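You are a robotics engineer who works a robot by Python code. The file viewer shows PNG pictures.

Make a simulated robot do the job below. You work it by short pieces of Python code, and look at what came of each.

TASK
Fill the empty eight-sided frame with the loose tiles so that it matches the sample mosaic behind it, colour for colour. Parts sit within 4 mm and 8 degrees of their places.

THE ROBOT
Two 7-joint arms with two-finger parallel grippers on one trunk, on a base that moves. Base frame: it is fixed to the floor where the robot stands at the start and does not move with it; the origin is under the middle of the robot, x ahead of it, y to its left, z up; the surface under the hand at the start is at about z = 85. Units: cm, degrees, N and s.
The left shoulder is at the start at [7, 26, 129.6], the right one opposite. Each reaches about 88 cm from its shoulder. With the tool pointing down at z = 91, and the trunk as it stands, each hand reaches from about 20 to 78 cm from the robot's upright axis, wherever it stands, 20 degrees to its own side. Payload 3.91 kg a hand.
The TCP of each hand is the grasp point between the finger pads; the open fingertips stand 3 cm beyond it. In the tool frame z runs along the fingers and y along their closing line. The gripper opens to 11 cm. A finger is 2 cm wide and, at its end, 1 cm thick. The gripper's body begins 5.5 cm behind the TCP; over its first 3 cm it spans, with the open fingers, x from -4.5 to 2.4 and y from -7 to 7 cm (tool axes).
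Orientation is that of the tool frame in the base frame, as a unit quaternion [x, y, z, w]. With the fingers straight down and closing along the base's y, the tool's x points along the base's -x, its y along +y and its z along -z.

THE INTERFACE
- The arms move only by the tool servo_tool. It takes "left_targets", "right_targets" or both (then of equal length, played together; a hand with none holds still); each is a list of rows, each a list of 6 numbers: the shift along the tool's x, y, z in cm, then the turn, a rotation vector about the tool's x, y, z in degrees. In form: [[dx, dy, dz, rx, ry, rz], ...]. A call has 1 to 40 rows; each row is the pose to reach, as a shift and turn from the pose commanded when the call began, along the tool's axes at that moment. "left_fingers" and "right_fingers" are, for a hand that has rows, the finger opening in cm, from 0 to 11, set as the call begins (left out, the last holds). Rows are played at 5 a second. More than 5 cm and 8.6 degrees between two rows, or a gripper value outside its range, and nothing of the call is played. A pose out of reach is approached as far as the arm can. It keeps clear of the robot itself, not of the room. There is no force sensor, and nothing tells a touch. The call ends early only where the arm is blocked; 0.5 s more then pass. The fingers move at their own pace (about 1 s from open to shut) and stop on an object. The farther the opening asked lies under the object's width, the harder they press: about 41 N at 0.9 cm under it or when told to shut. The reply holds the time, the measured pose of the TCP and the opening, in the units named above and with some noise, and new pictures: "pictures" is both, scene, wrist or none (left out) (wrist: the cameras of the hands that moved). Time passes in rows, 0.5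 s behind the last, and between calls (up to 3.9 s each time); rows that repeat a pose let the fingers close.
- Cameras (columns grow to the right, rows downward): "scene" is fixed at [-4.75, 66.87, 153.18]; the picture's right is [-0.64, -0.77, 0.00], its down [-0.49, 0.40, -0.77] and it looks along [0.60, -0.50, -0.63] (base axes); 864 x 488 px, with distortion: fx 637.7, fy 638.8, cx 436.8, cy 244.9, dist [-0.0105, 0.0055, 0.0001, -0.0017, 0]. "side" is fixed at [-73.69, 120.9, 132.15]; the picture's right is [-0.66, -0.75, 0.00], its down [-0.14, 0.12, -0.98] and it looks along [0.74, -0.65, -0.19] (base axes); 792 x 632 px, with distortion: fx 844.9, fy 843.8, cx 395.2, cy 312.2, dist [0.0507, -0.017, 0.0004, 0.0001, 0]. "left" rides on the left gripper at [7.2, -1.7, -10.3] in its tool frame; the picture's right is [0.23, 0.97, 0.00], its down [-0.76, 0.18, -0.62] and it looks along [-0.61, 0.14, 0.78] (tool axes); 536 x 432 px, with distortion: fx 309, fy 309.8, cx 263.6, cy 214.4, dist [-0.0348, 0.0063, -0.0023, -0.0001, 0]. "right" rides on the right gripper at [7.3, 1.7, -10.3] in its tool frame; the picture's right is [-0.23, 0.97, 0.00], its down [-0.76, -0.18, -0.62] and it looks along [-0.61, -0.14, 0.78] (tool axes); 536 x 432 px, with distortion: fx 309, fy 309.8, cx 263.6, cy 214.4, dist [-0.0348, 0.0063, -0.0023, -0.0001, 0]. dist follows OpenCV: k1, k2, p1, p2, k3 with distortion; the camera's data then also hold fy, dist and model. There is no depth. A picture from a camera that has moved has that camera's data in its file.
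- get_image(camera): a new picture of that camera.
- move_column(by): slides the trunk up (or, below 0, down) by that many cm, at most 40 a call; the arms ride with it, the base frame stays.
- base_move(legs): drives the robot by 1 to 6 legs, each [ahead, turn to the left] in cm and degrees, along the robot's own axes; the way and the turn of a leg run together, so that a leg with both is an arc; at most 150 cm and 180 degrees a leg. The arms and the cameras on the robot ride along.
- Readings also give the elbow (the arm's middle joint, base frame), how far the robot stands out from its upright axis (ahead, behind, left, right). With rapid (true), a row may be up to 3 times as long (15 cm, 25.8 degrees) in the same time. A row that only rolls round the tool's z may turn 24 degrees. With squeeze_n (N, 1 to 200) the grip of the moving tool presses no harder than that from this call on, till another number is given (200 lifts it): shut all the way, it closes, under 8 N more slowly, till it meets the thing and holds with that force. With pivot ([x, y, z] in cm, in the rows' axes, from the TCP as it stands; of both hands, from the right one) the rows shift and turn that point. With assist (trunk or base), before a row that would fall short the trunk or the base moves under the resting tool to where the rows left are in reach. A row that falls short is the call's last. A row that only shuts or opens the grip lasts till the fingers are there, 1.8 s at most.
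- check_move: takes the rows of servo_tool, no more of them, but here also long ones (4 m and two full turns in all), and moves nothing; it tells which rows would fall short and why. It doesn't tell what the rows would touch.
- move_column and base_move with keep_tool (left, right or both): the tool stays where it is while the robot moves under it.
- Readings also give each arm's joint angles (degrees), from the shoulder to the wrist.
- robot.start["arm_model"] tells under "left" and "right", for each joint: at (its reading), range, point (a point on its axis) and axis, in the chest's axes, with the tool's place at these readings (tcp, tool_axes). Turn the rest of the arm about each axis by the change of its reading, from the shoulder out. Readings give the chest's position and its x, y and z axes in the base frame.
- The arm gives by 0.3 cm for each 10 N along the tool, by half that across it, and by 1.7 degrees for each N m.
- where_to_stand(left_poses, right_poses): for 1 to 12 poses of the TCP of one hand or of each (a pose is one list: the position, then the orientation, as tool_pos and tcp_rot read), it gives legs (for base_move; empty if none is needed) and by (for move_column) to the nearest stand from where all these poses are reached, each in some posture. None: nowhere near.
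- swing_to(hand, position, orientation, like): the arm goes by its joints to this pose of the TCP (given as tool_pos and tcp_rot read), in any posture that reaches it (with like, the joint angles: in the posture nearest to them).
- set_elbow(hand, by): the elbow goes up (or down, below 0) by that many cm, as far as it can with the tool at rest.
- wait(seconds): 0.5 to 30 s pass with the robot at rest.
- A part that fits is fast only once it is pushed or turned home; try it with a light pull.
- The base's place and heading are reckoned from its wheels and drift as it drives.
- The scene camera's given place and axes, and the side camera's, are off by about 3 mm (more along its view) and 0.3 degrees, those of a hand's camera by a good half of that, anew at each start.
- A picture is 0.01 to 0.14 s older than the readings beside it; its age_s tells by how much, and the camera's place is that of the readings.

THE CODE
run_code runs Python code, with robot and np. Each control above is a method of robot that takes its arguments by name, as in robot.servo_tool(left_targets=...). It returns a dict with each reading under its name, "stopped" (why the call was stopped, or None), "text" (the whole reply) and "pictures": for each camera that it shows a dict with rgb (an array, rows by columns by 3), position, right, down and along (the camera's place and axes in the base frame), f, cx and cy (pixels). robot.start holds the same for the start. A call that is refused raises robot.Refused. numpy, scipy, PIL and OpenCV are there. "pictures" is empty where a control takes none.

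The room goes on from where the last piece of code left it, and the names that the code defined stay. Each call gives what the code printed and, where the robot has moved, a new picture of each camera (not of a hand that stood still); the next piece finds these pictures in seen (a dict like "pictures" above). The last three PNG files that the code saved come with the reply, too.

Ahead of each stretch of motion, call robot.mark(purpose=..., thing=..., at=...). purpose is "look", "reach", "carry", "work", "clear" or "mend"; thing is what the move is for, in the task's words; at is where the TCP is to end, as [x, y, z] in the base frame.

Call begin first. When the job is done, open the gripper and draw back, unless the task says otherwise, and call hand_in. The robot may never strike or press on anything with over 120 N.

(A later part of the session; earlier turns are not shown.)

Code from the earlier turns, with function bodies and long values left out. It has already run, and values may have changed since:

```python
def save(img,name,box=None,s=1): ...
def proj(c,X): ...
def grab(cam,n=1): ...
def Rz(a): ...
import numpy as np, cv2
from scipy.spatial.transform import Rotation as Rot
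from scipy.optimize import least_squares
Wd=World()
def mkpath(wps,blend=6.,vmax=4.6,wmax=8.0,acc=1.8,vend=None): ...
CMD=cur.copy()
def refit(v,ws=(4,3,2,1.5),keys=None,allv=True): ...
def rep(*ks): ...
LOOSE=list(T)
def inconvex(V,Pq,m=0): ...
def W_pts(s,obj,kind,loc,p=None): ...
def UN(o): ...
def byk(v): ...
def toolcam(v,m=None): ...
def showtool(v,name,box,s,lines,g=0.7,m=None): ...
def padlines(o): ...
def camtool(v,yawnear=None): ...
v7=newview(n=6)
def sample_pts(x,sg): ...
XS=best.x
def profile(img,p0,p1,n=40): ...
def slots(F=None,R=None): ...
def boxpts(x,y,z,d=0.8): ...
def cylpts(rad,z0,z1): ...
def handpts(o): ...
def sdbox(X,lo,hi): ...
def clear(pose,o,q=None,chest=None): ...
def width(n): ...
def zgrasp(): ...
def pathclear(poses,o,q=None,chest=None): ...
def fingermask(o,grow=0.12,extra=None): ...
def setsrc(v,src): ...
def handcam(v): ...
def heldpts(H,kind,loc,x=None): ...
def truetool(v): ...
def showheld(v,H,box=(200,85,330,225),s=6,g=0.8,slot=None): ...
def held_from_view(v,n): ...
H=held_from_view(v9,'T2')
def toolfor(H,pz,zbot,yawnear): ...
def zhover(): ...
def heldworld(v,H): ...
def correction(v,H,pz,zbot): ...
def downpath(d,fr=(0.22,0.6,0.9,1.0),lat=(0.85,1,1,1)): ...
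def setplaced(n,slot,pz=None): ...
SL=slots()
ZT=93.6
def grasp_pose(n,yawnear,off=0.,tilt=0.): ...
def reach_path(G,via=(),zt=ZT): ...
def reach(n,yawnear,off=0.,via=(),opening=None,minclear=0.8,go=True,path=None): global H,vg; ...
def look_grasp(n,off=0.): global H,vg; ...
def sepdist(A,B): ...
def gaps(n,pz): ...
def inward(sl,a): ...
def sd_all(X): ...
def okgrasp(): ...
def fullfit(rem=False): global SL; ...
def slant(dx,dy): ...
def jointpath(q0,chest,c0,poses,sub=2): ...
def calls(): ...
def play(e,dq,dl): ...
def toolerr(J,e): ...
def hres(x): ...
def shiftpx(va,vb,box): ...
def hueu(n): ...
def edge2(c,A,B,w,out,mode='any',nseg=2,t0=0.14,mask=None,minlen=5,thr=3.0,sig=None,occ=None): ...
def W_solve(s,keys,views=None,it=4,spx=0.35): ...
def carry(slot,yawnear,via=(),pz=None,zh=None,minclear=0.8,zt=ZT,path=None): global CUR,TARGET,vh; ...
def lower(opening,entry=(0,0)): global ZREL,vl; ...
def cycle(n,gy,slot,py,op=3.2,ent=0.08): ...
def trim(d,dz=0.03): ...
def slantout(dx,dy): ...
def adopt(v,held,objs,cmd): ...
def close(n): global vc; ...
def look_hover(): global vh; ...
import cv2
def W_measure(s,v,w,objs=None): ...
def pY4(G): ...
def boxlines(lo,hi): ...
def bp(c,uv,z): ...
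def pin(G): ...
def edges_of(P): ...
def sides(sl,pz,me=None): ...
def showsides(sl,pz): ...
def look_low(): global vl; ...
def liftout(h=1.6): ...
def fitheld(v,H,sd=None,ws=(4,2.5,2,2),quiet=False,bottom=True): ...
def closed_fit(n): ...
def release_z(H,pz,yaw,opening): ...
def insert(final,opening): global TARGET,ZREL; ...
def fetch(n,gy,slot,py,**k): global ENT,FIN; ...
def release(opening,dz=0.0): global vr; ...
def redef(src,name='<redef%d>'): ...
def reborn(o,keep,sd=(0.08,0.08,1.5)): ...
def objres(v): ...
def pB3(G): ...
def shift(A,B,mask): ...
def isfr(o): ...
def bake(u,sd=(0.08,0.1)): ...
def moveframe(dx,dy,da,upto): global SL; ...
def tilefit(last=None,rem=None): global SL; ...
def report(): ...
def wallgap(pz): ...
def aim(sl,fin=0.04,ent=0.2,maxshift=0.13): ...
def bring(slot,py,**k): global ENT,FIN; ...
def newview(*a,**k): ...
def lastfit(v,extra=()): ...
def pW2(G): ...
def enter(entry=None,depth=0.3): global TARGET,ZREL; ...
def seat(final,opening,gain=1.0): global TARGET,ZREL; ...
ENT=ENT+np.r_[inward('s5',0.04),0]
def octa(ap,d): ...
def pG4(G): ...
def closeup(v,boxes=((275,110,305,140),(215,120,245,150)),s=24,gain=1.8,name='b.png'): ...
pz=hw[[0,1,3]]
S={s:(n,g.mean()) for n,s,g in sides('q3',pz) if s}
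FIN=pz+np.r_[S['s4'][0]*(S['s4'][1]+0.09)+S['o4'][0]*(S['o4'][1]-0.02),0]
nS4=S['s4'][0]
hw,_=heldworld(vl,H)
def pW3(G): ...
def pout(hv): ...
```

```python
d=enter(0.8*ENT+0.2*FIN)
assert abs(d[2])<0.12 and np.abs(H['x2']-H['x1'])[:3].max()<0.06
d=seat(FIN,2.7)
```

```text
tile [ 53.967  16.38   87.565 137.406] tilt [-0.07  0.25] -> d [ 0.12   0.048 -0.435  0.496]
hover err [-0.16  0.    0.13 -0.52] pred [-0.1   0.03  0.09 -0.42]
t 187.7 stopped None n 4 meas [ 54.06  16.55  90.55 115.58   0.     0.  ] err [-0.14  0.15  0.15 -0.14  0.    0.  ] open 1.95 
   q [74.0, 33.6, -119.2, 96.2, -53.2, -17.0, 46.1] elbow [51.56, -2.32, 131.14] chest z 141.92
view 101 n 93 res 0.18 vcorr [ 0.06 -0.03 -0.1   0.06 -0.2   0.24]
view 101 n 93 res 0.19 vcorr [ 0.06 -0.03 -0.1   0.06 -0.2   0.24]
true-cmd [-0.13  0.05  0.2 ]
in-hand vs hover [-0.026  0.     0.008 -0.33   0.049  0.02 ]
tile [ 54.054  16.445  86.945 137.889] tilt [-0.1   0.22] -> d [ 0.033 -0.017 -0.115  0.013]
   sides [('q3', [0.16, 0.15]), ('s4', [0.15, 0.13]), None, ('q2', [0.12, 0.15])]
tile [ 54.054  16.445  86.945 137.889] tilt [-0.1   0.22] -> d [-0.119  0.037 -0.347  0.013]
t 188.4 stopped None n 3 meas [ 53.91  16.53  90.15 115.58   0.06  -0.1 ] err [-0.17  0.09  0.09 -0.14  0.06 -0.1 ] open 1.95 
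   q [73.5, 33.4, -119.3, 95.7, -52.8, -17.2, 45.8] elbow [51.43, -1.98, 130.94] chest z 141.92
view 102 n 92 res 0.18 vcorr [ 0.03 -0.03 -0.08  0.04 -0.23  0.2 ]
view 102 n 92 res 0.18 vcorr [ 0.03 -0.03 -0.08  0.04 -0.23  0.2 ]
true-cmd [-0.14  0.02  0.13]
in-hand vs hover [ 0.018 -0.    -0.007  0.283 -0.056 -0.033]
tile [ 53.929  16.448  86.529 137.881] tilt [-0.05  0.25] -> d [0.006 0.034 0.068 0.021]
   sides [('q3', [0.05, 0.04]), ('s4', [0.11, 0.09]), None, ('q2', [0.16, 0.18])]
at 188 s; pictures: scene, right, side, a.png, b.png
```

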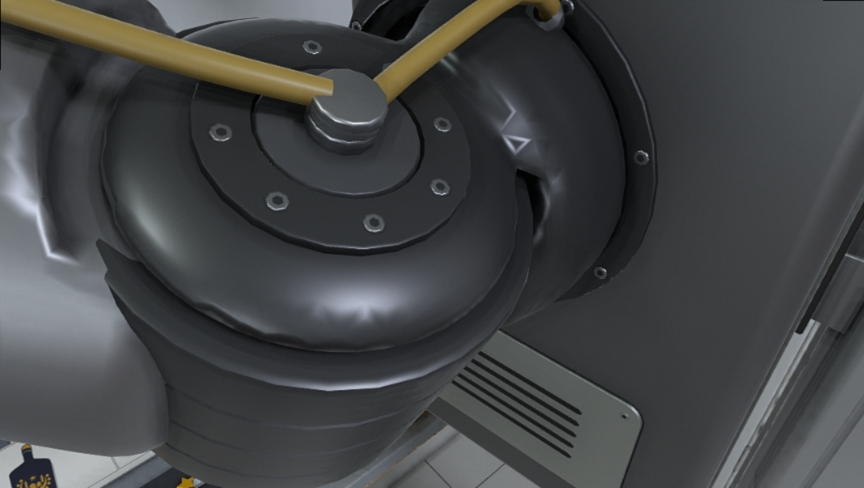

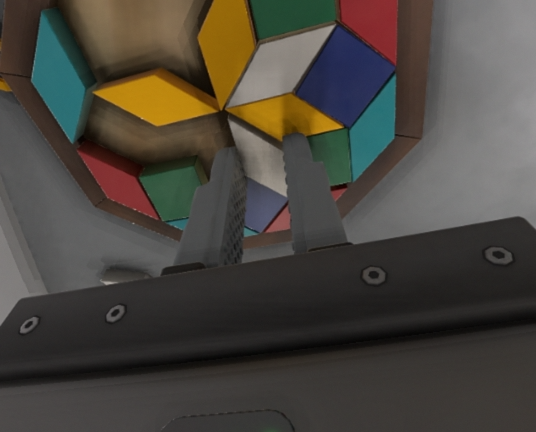

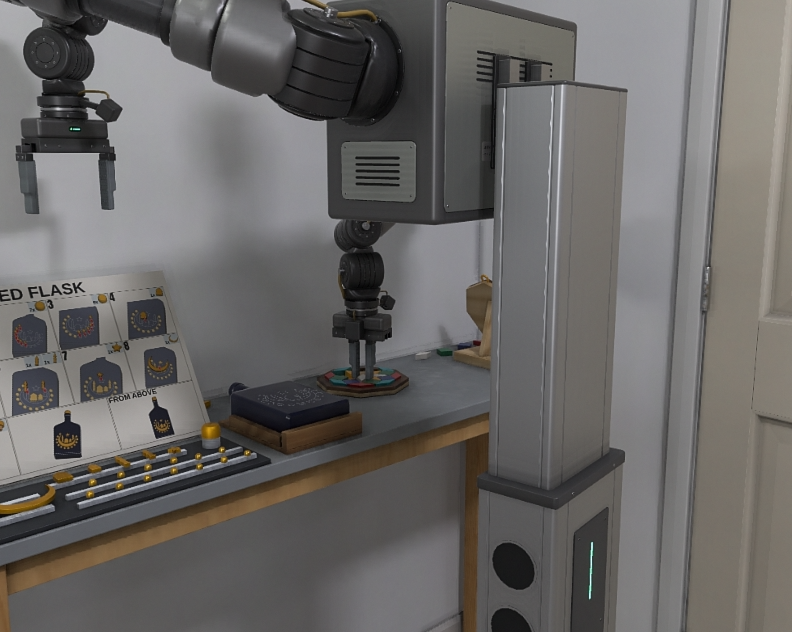

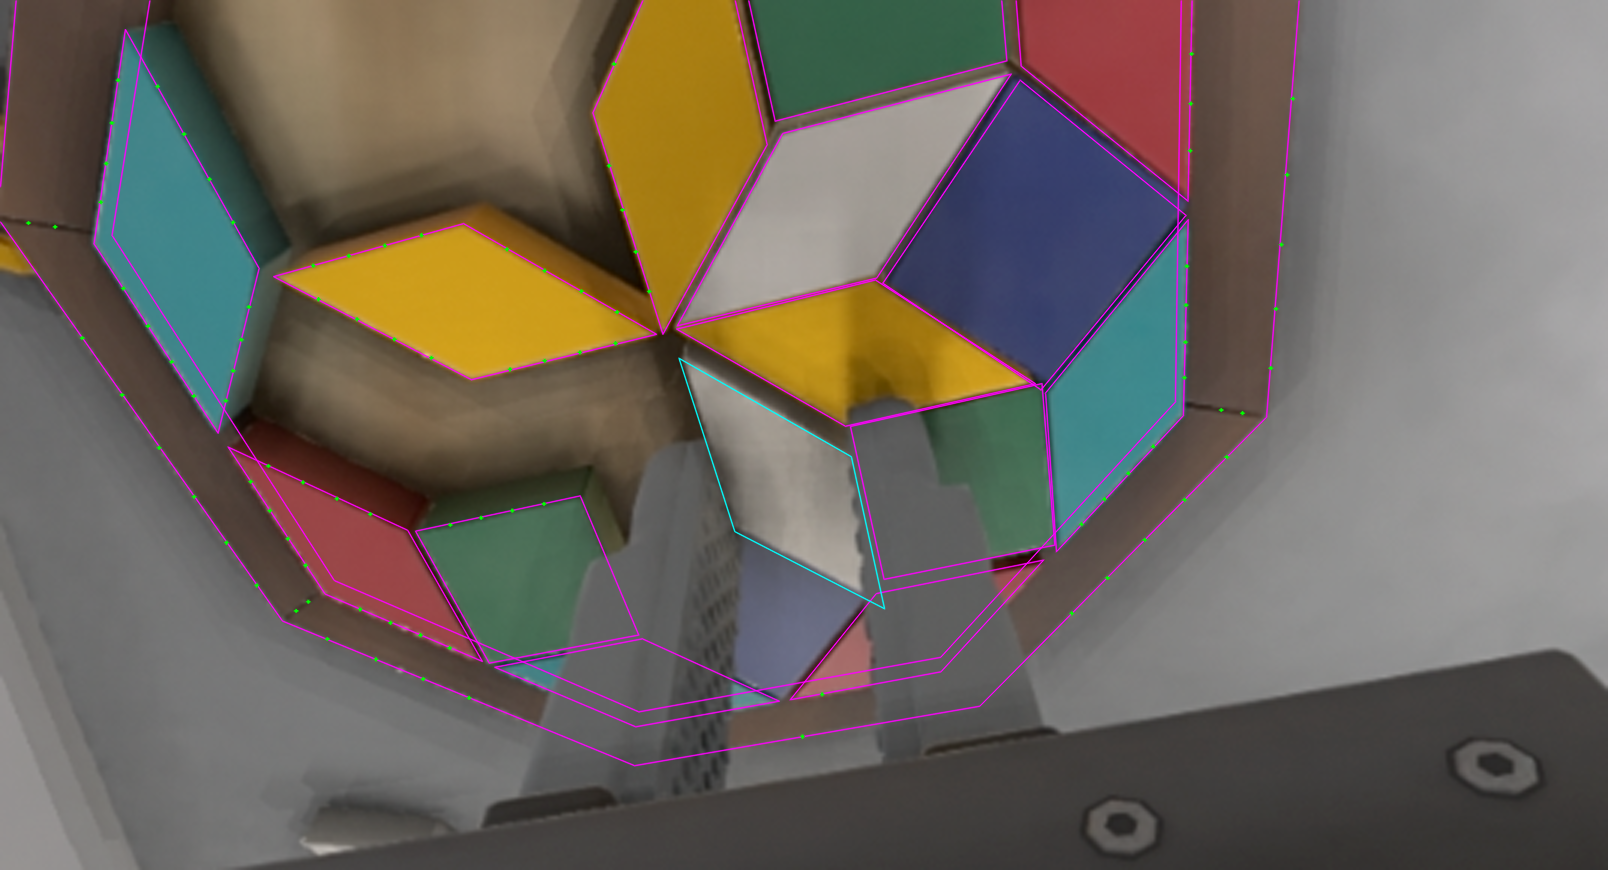

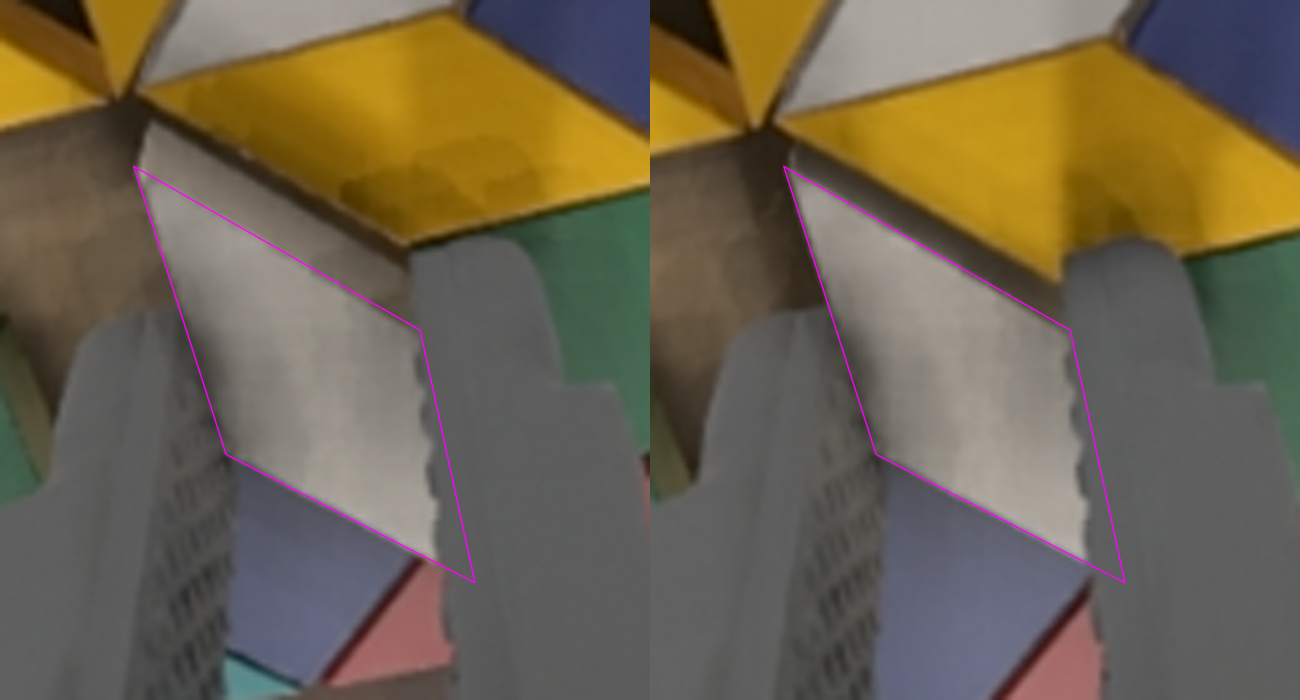

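```python
release(2.7,0.04); tilefit(); report()
ims=[]
for i in (0,2,3):
    u=Wd.views[i]; print(i,u['cam'],np.round(Wd.cam(u)['position'],1))
print([ (u['id'],u['cmd'][:4].round(0).tolist()) for u in Wd.views if 'cmd' in u and u['cmd'][1]<2])
```

```text
t 189.2 stopped None n 1 meas [ 53.92  16.54  90.14 115.58   0.06  -0.1 ] err [-0.16  0.1   0.04 -0.14  0.06 -0.1 ] open 2.67 
   q [73.5, 33.4, -119.3, 95.6, -52.8, -17.2, 45.8] elbow [51.43, -1.98, 130.94] chest z 141.92
view 103 n 87 res 0.2 vcorr [ 0.03 -0.03 -0.07  0.07 -0.23  0.2 ]
view 103 n 95 res 0.18 vcorr [ 0.03 -0.03 -0.08  0.05 -0.23  0.2 ]
placed W3f s3 moved at release [0.014 0.007 0.235] off slot [-0.143 -0.011  0.358]
   sides [('q3', [0.06, 0.06]), ('s4', [0.12, 0.12]), None, ('q2', [0.15, 0.18])]
q0   sides [None, ('s0', [0.04, 0.04]), ('o0', [0.13, 0.14]), ('o1', [0.1, 0.1])]
s1   sides [('q1', [0.11, 0.12]), None, ('s0', [0.05, 0.05]), None]
s2   sides [('q2', [0.04, 0.06]), ('s3', [0.23, 0.21]), None, ('q1', [0.1, 0.11])]
q6   sides [None, ('s6', [0.13, 0.15]), ('o6', [0.11, 0.11]), None]
s7   sides [None, ('s0', [0.16, 0.16]), ('s6', [-0.02, -0.0]), None]
o7   sides [None, None, ('wall', [0.05, 0.05]), ('wall', [0.05, 0.05])]
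q7   sides [('s0', [0.16, 0.15]), None, None, ('o0', [0.12, 0.12])]
{'o4': [-0.01, -0.0, 0.04], 'o6': [-0.02, 0.0, -0.16], 'o2': [0.0, 0.01, 0.09], 'o0': [0.02, -0.02, -0.03], 'o1': [0.01, -0.01, -0.11], 'o5': [-0.02, 0.0, -0.11], 'o3': [0.03, 0.01, 0.48], 's0': [0.02, 0.06, 0.08], 's4': [-0.0, -0.08, 0.42], 's6': [0.03, 0.17, -0.43], 'q2': [0.05, -0.02, -0.29], 'q5': [0.06, -0.03, -0.08], 'q4': [-0.04, 0.04, -0.47], 'q1': [-0.01, 0.01, -0.18], 's5': [-0.05, -0.02, -0.02], 'q3': [-0.01, -0.19, 0.37], 's3': [-0.14, -0.01, 0.37]}
0 right [ 23.6  -5.8 129.7]
2 scene [ -5.6  66.6 153.4]
3 right [ 40.7   0.1 129.7]
[(13, [38.0, -11.0, 89.0, 29.0]), (17, [55.0, -10.0, 89.0, 2.0]), (36, [46.0, -9.0, 89.0, 31.0]), (40, [54.0, -3.0, 89.0, -7.0]), (43, [54.0, -3.0, 89.0, -7.0]), (55, [36.0, -29.0, 92.0, 1.0]), (56, [45.0, -30.0, 89.0, 1.0]), (57, [45.0, -30.0, 89.0, 1.0]), (58, [45.0, -30.0, 89.0, 1.0]), (63, [40.0, -4.0, 89.0, 95.0]), (64, [40.0, -4.0, 89.0, 95.0]), (74, [38.0, -27.0, 89.0, 16.0]), (75, [38.0, -27.0, 89.0, 16.0]), (79, [62.0, -2.0, 89.0, 88.0]), (80, [62.0, -2.0, 89.0, 88.0]), (92, [36.0, -19.0, 89.0, 2.0]), (93, [36.0, -19.0, 89.0, 2.0])]
at 189 s; pictures: scene, right, side, c.png
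```

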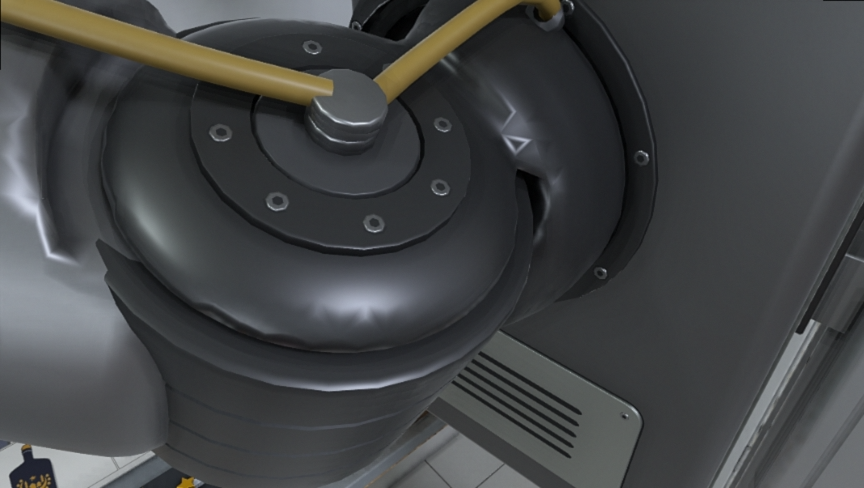

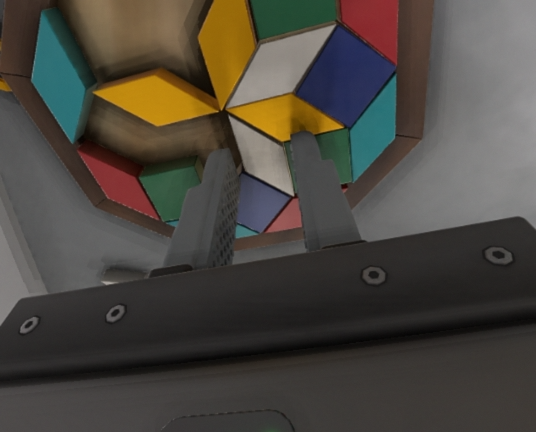

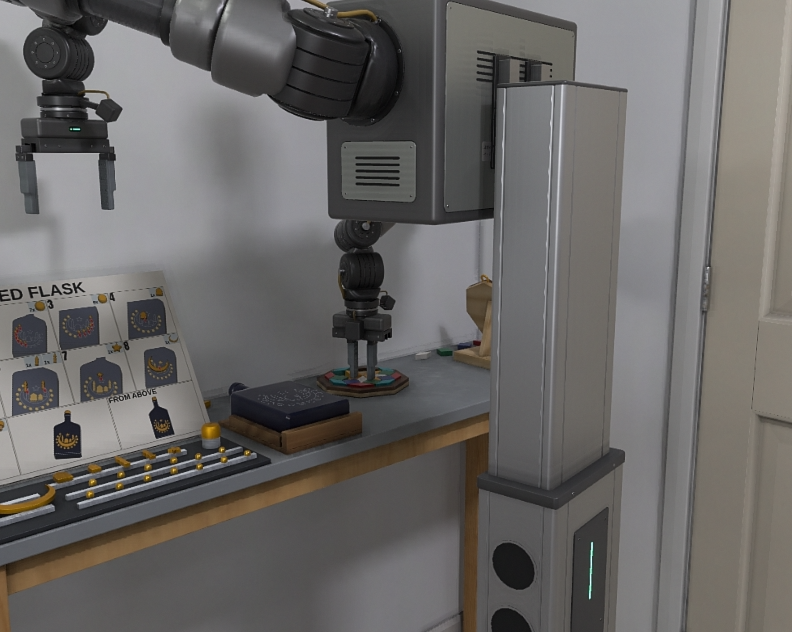

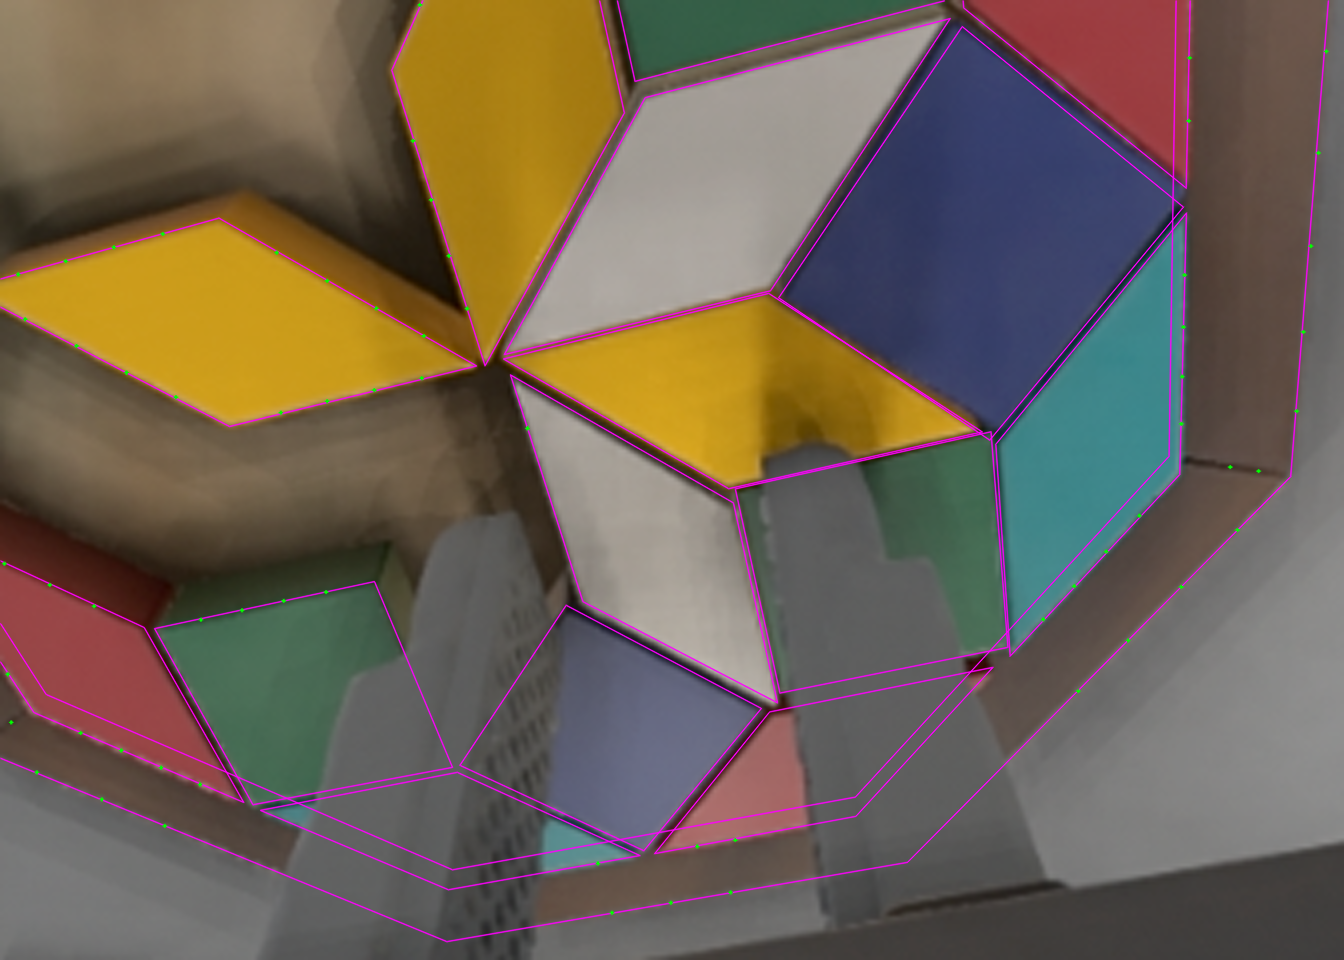

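```python
def overlay(u,box,s,XS_=None):
    c=Wd.cam(u) if 'id' in u else u; im=cv2.resize(u['rgb'][box[1]:box[3],box[0]:box[2]],None,fx=s,fy=s,interpolation=cv2.INTER_CUBIC)
    def dr(P,col,n=25,closed=True):
        P=np.concatenate([np.linspace(P[i],P[(i+1)%len(P)],n) for i in range(len(P)-(0 if closed else 1))]); D=P-c['position']; z=D@c['along']; ok=(z>2)&(np.linalg.norm(D,axis=1)<1.6*z)
        if not ok.any(): return
        for q_ in (proj(c,P[ok])-box[:2]+0.5)*s:
            if abs(q_).max()<5000: cv2.circle(im,(int(q_[0]),int(q_[1])),1,col,-1)
    dr(octa(8.74,-0.55),(0,255,255)); dr(octa(8.74,-2.05),(255,0,255))
    for n in LOOSE: dr(Wd.pts(n,'t',UN(n)),(255,255,0),10)
    for b in boxlines((43.3,-26.3,85.14),(59.4,-13.6,87.2)): dr(b,(0,255,0),30)
    cx,cy=72.46,-36.29
    dr(np.array([[70.95-0.03*(60-14),60,85.14],[cx,cy,85.14],[30,-37.22,85.14]]),(255,0,0),120,False); dr(np.array([[cx,cy,85],[cx,cy,125]]),(255,0,0),80,False)
    return im
save(overlay(Wd.views[0],(0,0,536,300),3),'a.png'); save(overlay(Wd.views[3],(0,0,536,300),3),'b.png'); save(overlay(Wd.views[2],(480,0,864,260),4),'c.png')
```

```text
at 189 s; pictures: a.png, b.png, c.png
```

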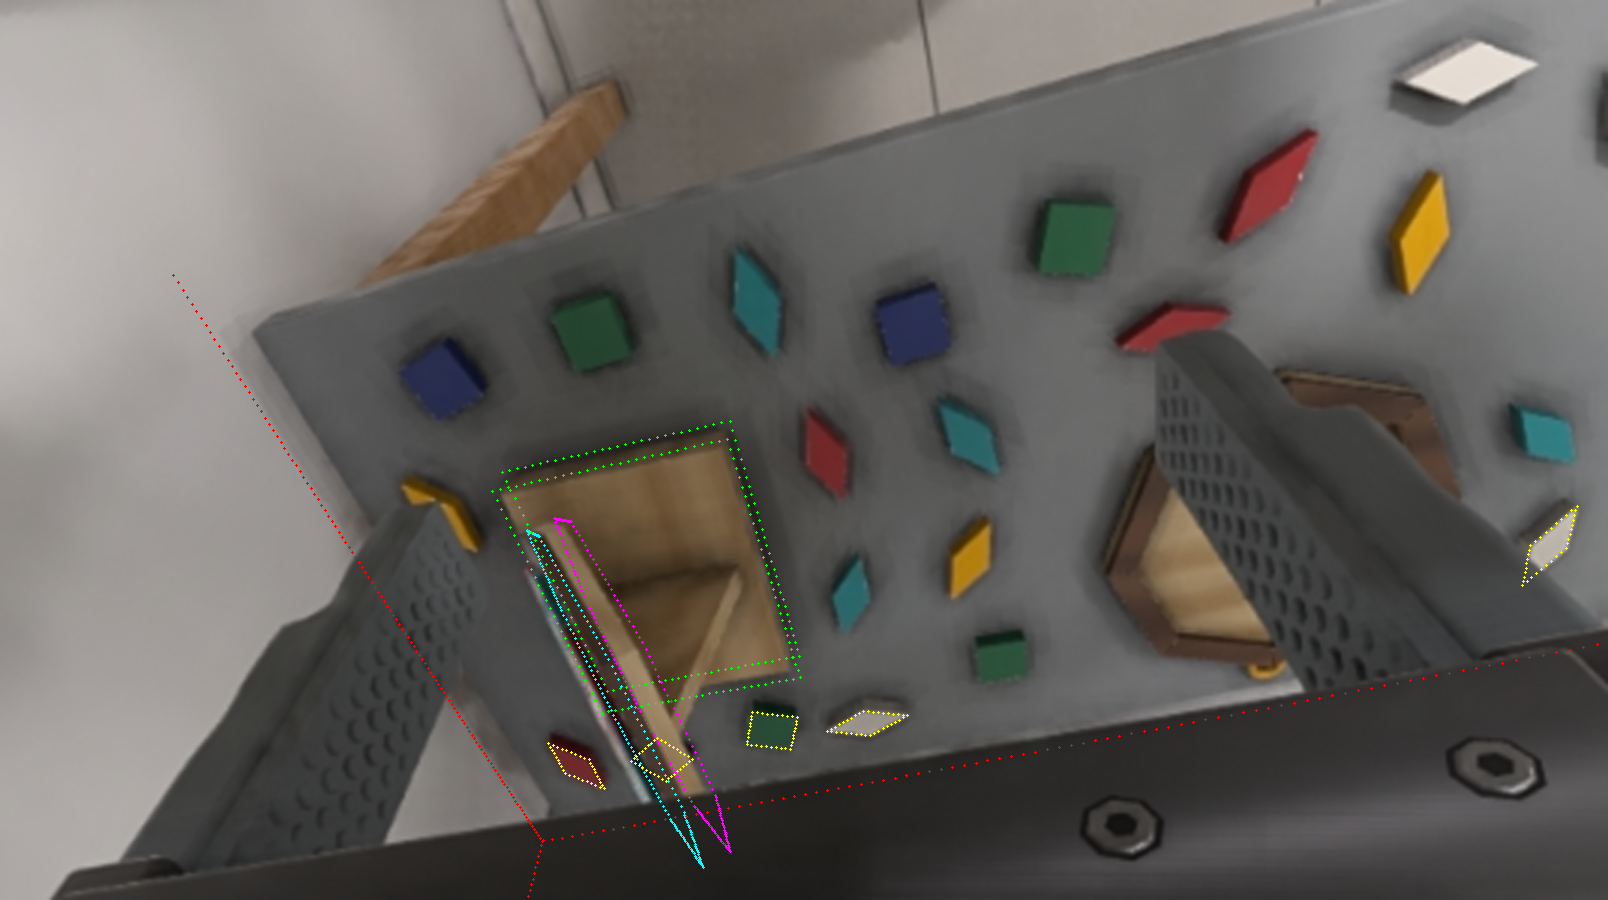

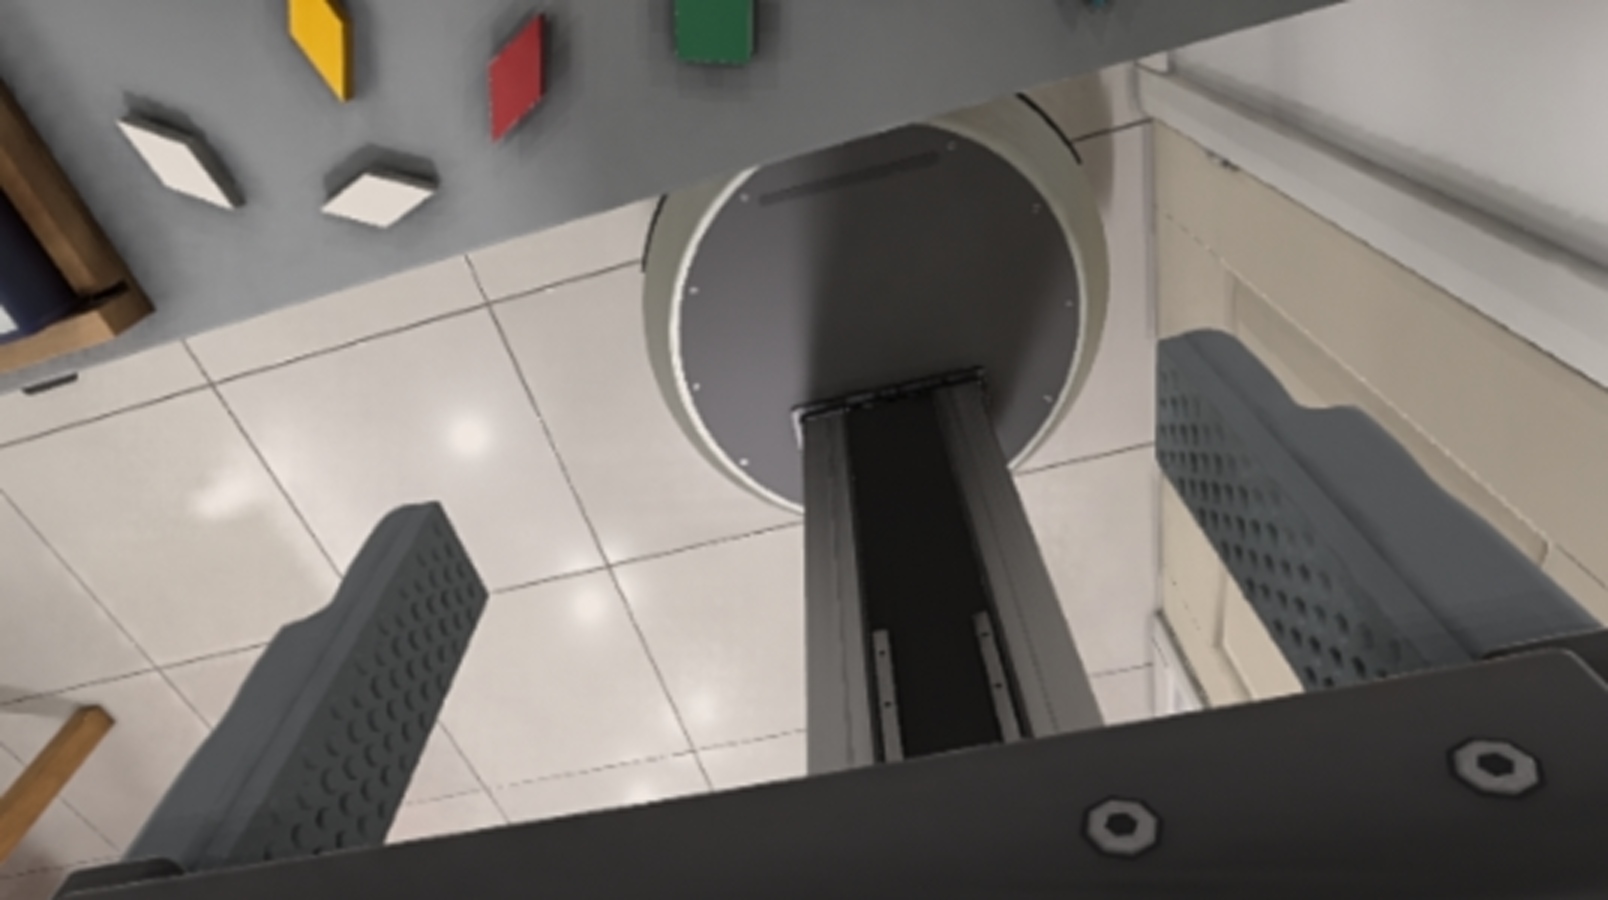

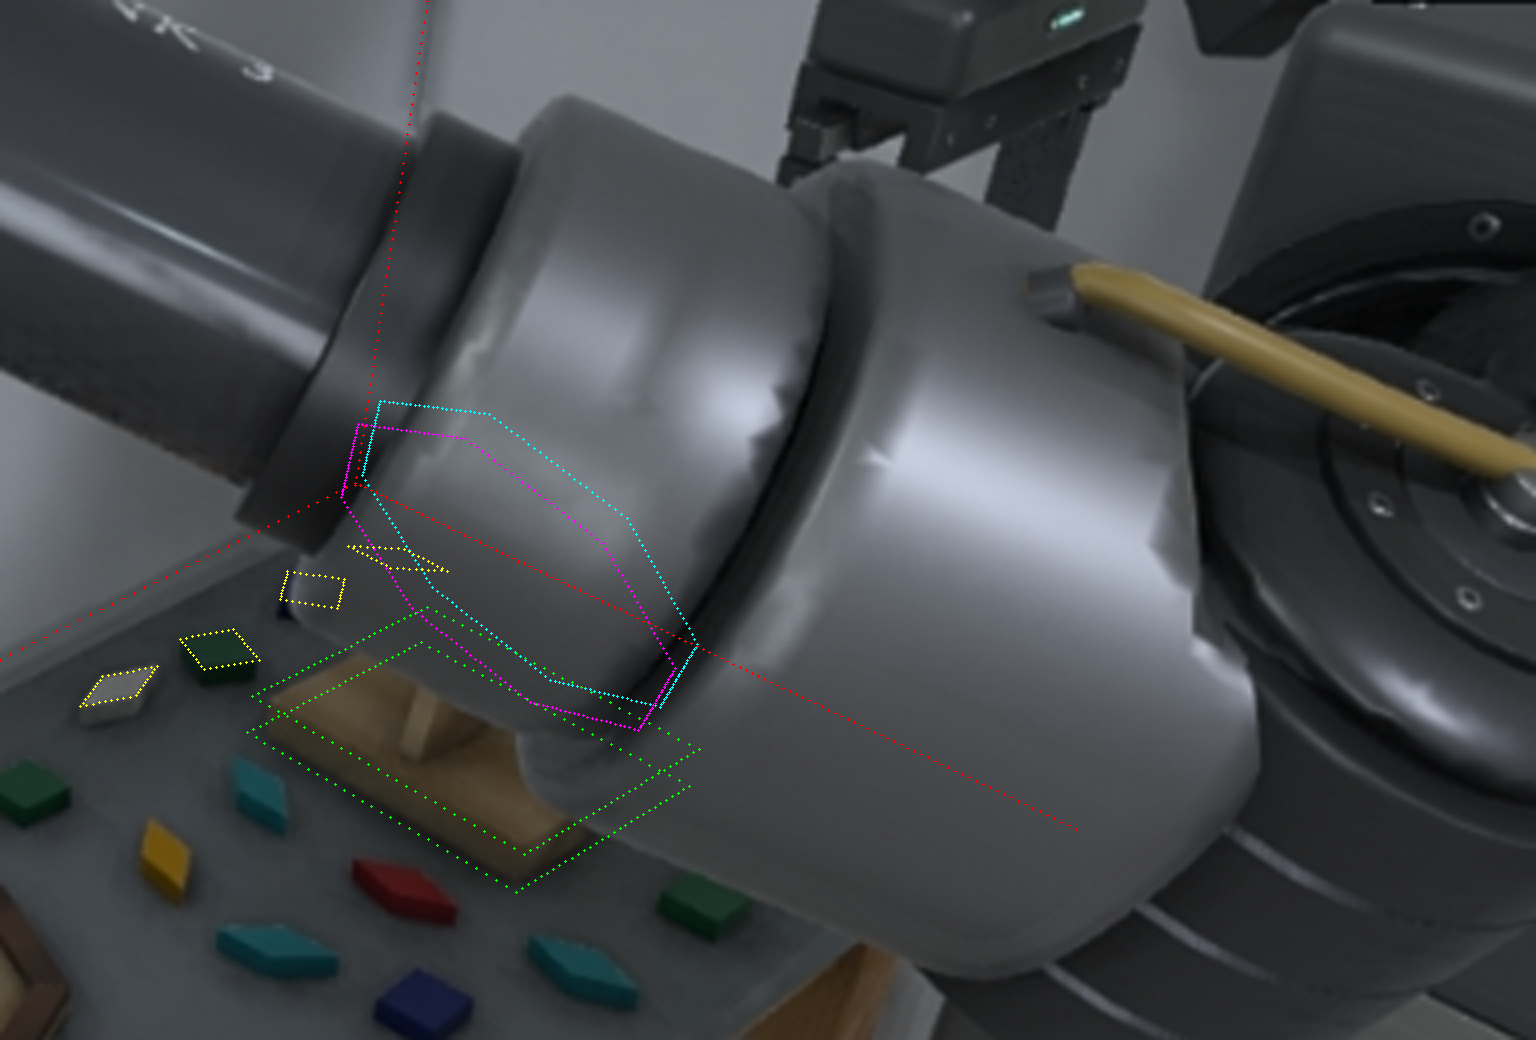

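```python
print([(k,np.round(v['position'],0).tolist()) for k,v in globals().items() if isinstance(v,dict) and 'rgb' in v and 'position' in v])
ims=[overlay(Wd.views[i],(0,0,536,290),2) for i in(17,40,79,56)]
save(np.concatenate([np.concatenate(ims[:2],1),np.concatenate(ims[2:],1)],0),'a.png')
s_now=grab('side',4); save(overlay(s_now,(420,255,510,380),9),'b.png'); save(overlay(robot.start['pictures']['side'],(420,255,570,400),8),'c.png')
```

```text
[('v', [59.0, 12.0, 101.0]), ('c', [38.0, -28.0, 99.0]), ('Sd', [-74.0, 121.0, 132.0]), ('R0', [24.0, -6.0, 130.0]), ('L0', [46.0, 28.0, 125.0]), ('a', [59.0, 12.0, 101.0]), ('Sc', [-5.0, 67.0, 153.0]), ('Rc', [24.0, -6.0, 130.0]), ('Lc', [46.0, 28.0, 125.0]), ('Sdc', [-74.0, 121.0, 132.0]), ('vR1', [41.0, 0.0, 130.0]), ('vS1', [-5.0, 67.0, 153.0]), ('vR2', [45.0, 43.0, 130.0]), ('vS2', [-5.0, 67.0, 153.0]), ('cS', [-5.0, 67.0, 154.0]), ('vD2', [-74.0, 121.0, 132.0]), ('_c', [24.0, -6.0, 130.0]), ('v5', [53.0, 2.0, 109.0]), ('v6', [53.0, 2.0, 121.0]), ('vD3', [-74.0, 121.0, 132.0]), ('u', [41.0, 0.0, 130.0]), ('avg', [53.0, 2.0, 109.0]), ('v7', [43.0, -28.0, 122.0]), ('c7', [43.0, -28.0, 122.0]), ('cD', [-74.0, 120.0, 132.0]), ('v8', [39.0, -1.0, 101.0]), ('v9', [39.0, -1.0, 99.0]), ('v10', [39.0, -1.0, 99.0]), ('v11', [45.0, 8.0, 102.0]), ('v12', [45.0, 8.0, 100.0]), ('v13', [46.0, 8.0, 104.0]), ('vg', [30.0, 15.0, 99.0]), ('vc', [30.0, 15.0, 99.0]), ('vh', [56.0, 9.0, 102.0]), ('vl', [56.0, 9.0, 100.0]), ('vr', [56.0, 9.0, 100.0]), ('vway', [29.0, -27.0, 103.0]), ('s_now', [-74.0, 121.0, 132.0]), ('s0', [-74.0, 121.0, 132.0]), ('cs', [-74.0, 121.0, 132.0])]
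at 189 s; pictures: b.png, c.png
```

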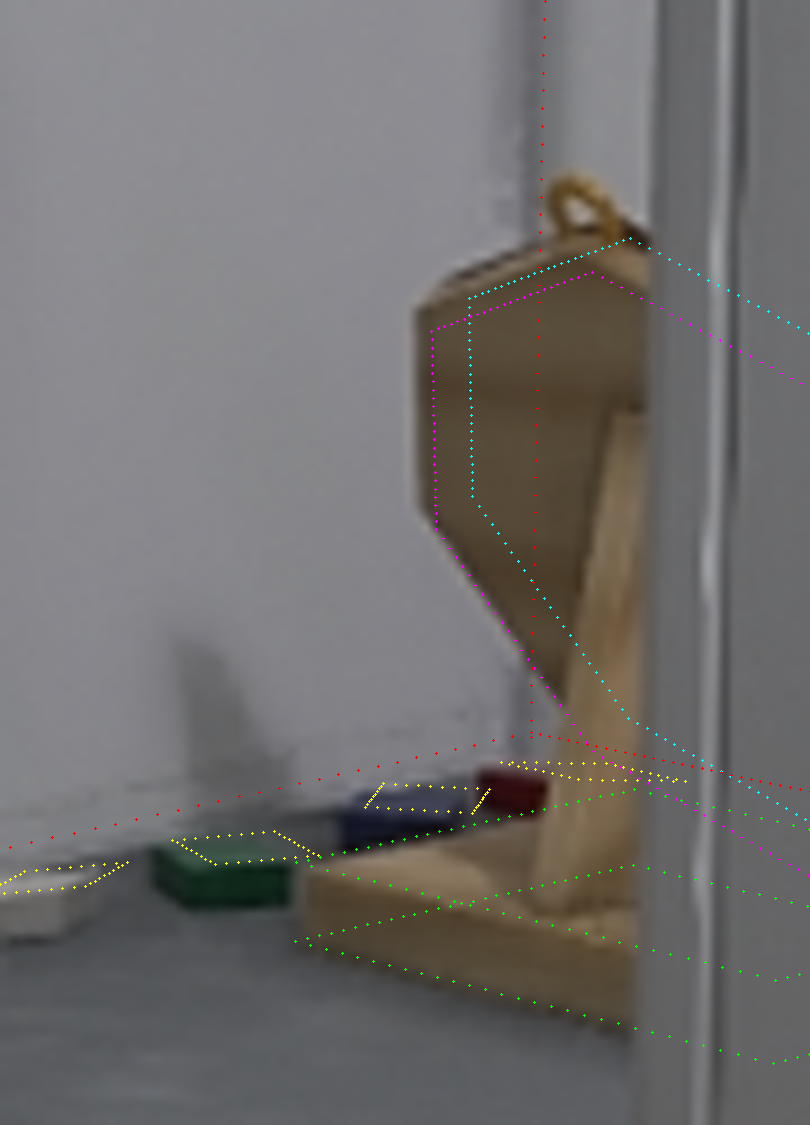

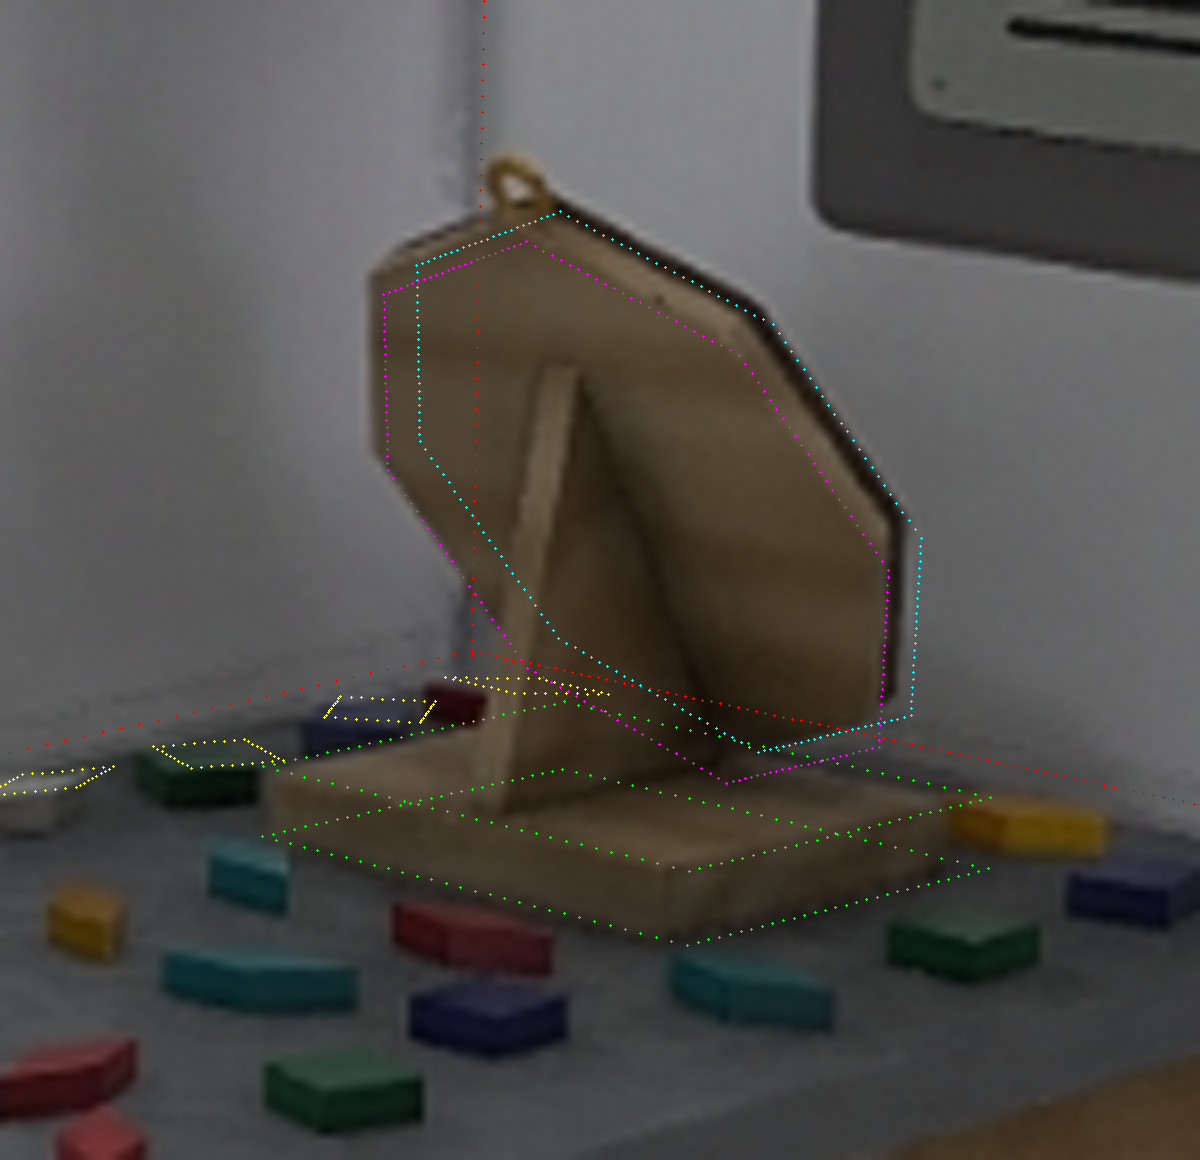

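```python
print(v7.get('id'),v7['rgb'].shape)
V7=Wd.views[v7['id']] if 'id' in v7 else v7
save(overlay(V7,(0,0,536,300),3),'a.png')
save(np.concatenate([overlay(Wd.views[i],(0,0,536,290),2) for i in(17,79)],0),'b.png')
```

```text
7 (432, 536, 3)
at 189 s; pictures: a.png, b.png
```

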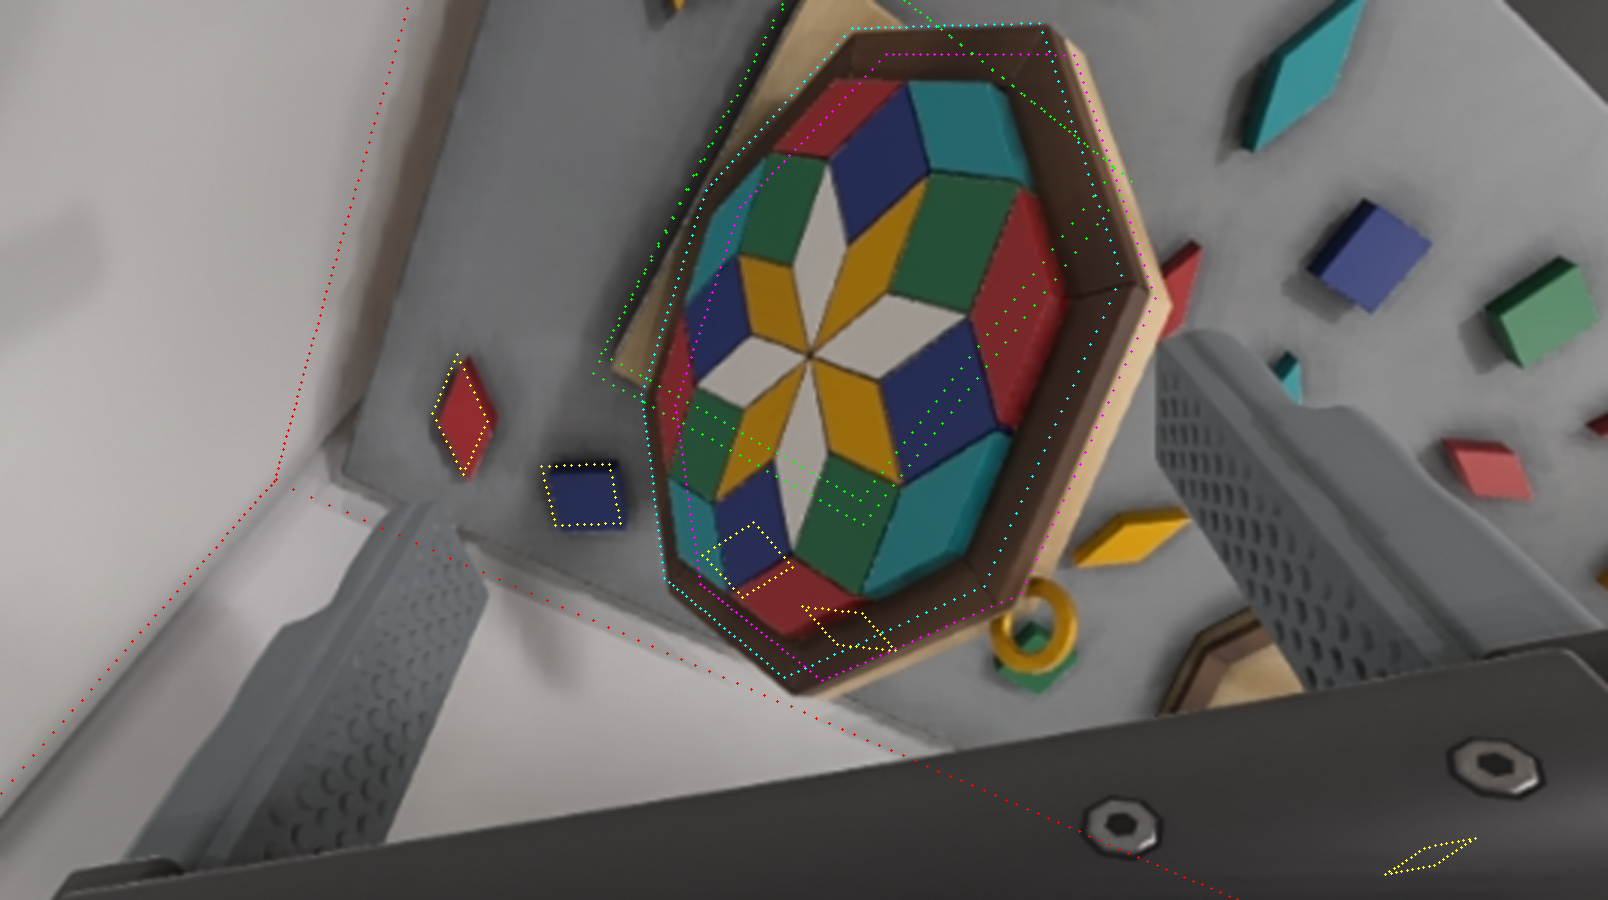

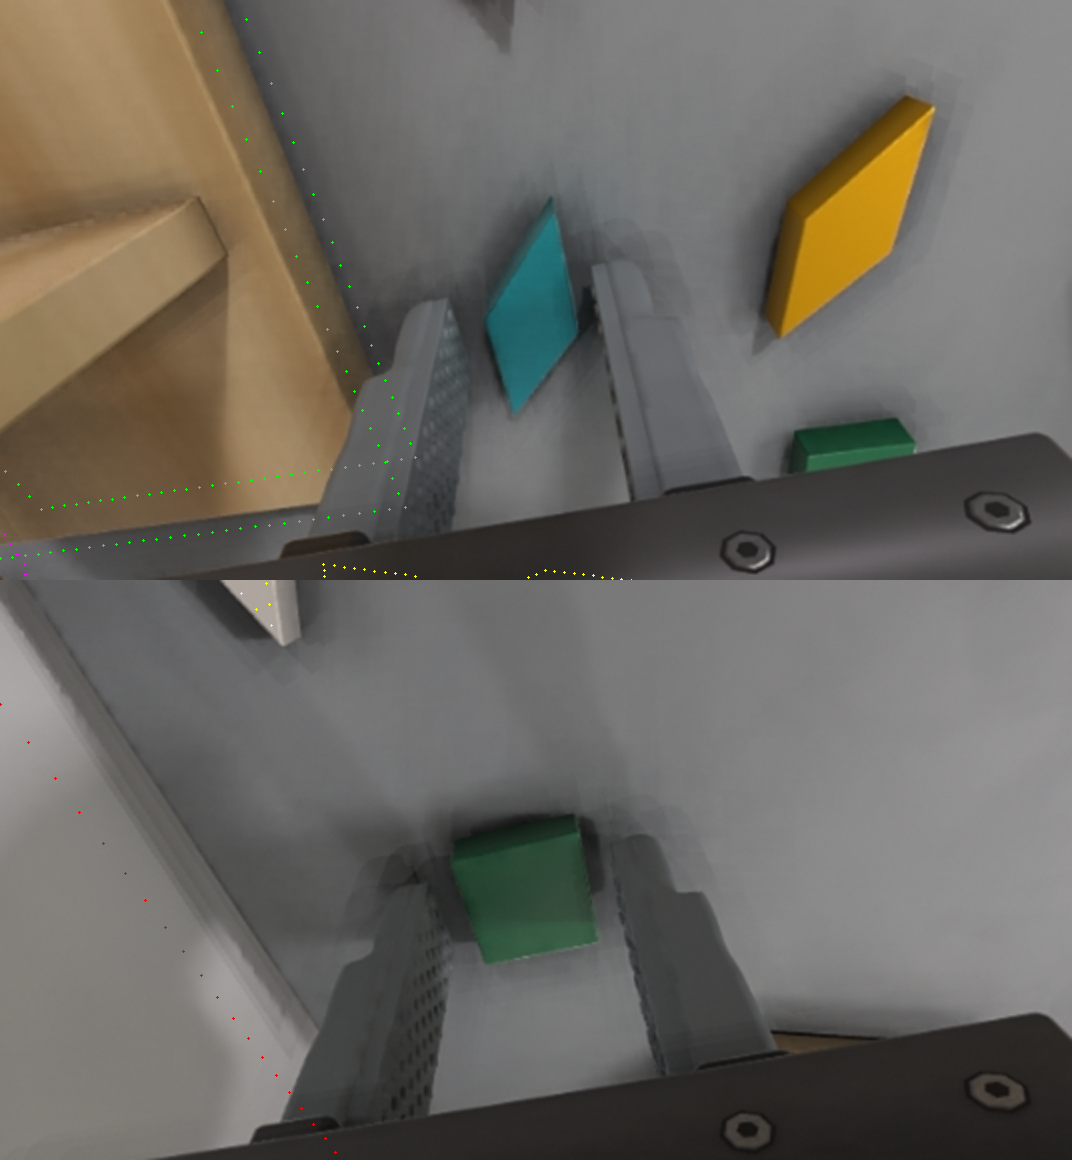

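```python
F_old=np.array([56.286,14.351,0]); 
def unmoved(u):
    c=dict(Wd.cam(u)); c.pop('id',None); c['rgb']=u['rgb']
    if 4<=u['id']<85:
        R_=Rz(-0.5); c['position']=R_@(c['position']-F_old-[-0.13,0.235,0])+F_old
        for q in('right','down','along'): c[q]=R_@c[q]
    return c
c7u,c56=unmoved(Wd.views[7]),unmoved(Wd.views[56]); cS=robot.start['pictures']['side']
def svert(x,k,d,ap=8.74):
    Rm=Rz(x[3])@Rot.from_euler('x',90-x[4],degrees=True).as_matrix(); a=np.radians(45*k+x[5]); R_=ap/np.cos(np.pi/8)
    return x[:3]+Rm@[R_*np.cos(a),R_*np.sin(a),d]
print(svert(XS,5,-0.55),octa(8.74,-0.55)[5])
obs=[(c7u,4,-0.55,(1047,26),3),(c7u,5,-0.55,(855,32),3),(c7u,3,-0.55,(1135,286),3),(c7u,0,-0.55,(672,590),3),(c7u,1,-0.55,(793,695),3),(c7u,3,-2.05,(1172,308),3),
     (c56,5,-0.55,(1270,553),3),(c56,5,-2.05,(1355,498),3)]
def res(x):
    rr=[proj(c,svert(x,k,d)[None])[0]-(np.array(uv)+0.5)/s+0.5 for c,k,d,uv,s in obs]
    rr.append(proj(c7u,x[None,:3])[0]-(np.array([811,355])+0.5)/3+0.5)
    return np.concatenate(rr)
sol=least_squares(res,XS.copy(),loss='soft_l1'); print(sol.x,XS); print(res(sol.x).round(1).reshape(-1,2)); print(res(XS).round(1).reshape(-1,2))
save(overlay(c7u,(0,0,536,300),3),'a.png')
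```

```text
[ 44.66 -24.38  89.63] [ 44.68 -24.4   89.61]
[ 51.18 -21.82  96.47   0.06  27.75  -0.48] [ 51.4  -21.81  95.78  -0.56  27.92  -0.2 ]
[[ 0.7 -0.2]
 [ 0.6 -0.1]
 [ 0.1  0. ]
 [ 0.   0.7]
 [ 0.1  0.1]
 [-0.6  0.2]
 [-1.5 -0.5]
 [ 0.5  0.3]
 [-0.   0.3]]
[[-2.8  2.6]
 [-0.9  1.9]
 [-4.9 -0. ]
 [-1.  -1.8]
 [-1.7 -3.6]
 [-5.9  0.1]
 [-8.8 -6.3]
 [-8.5 -4. ]
 [-1.5 -0.7]]
at 189 s; pictures: a.png
```

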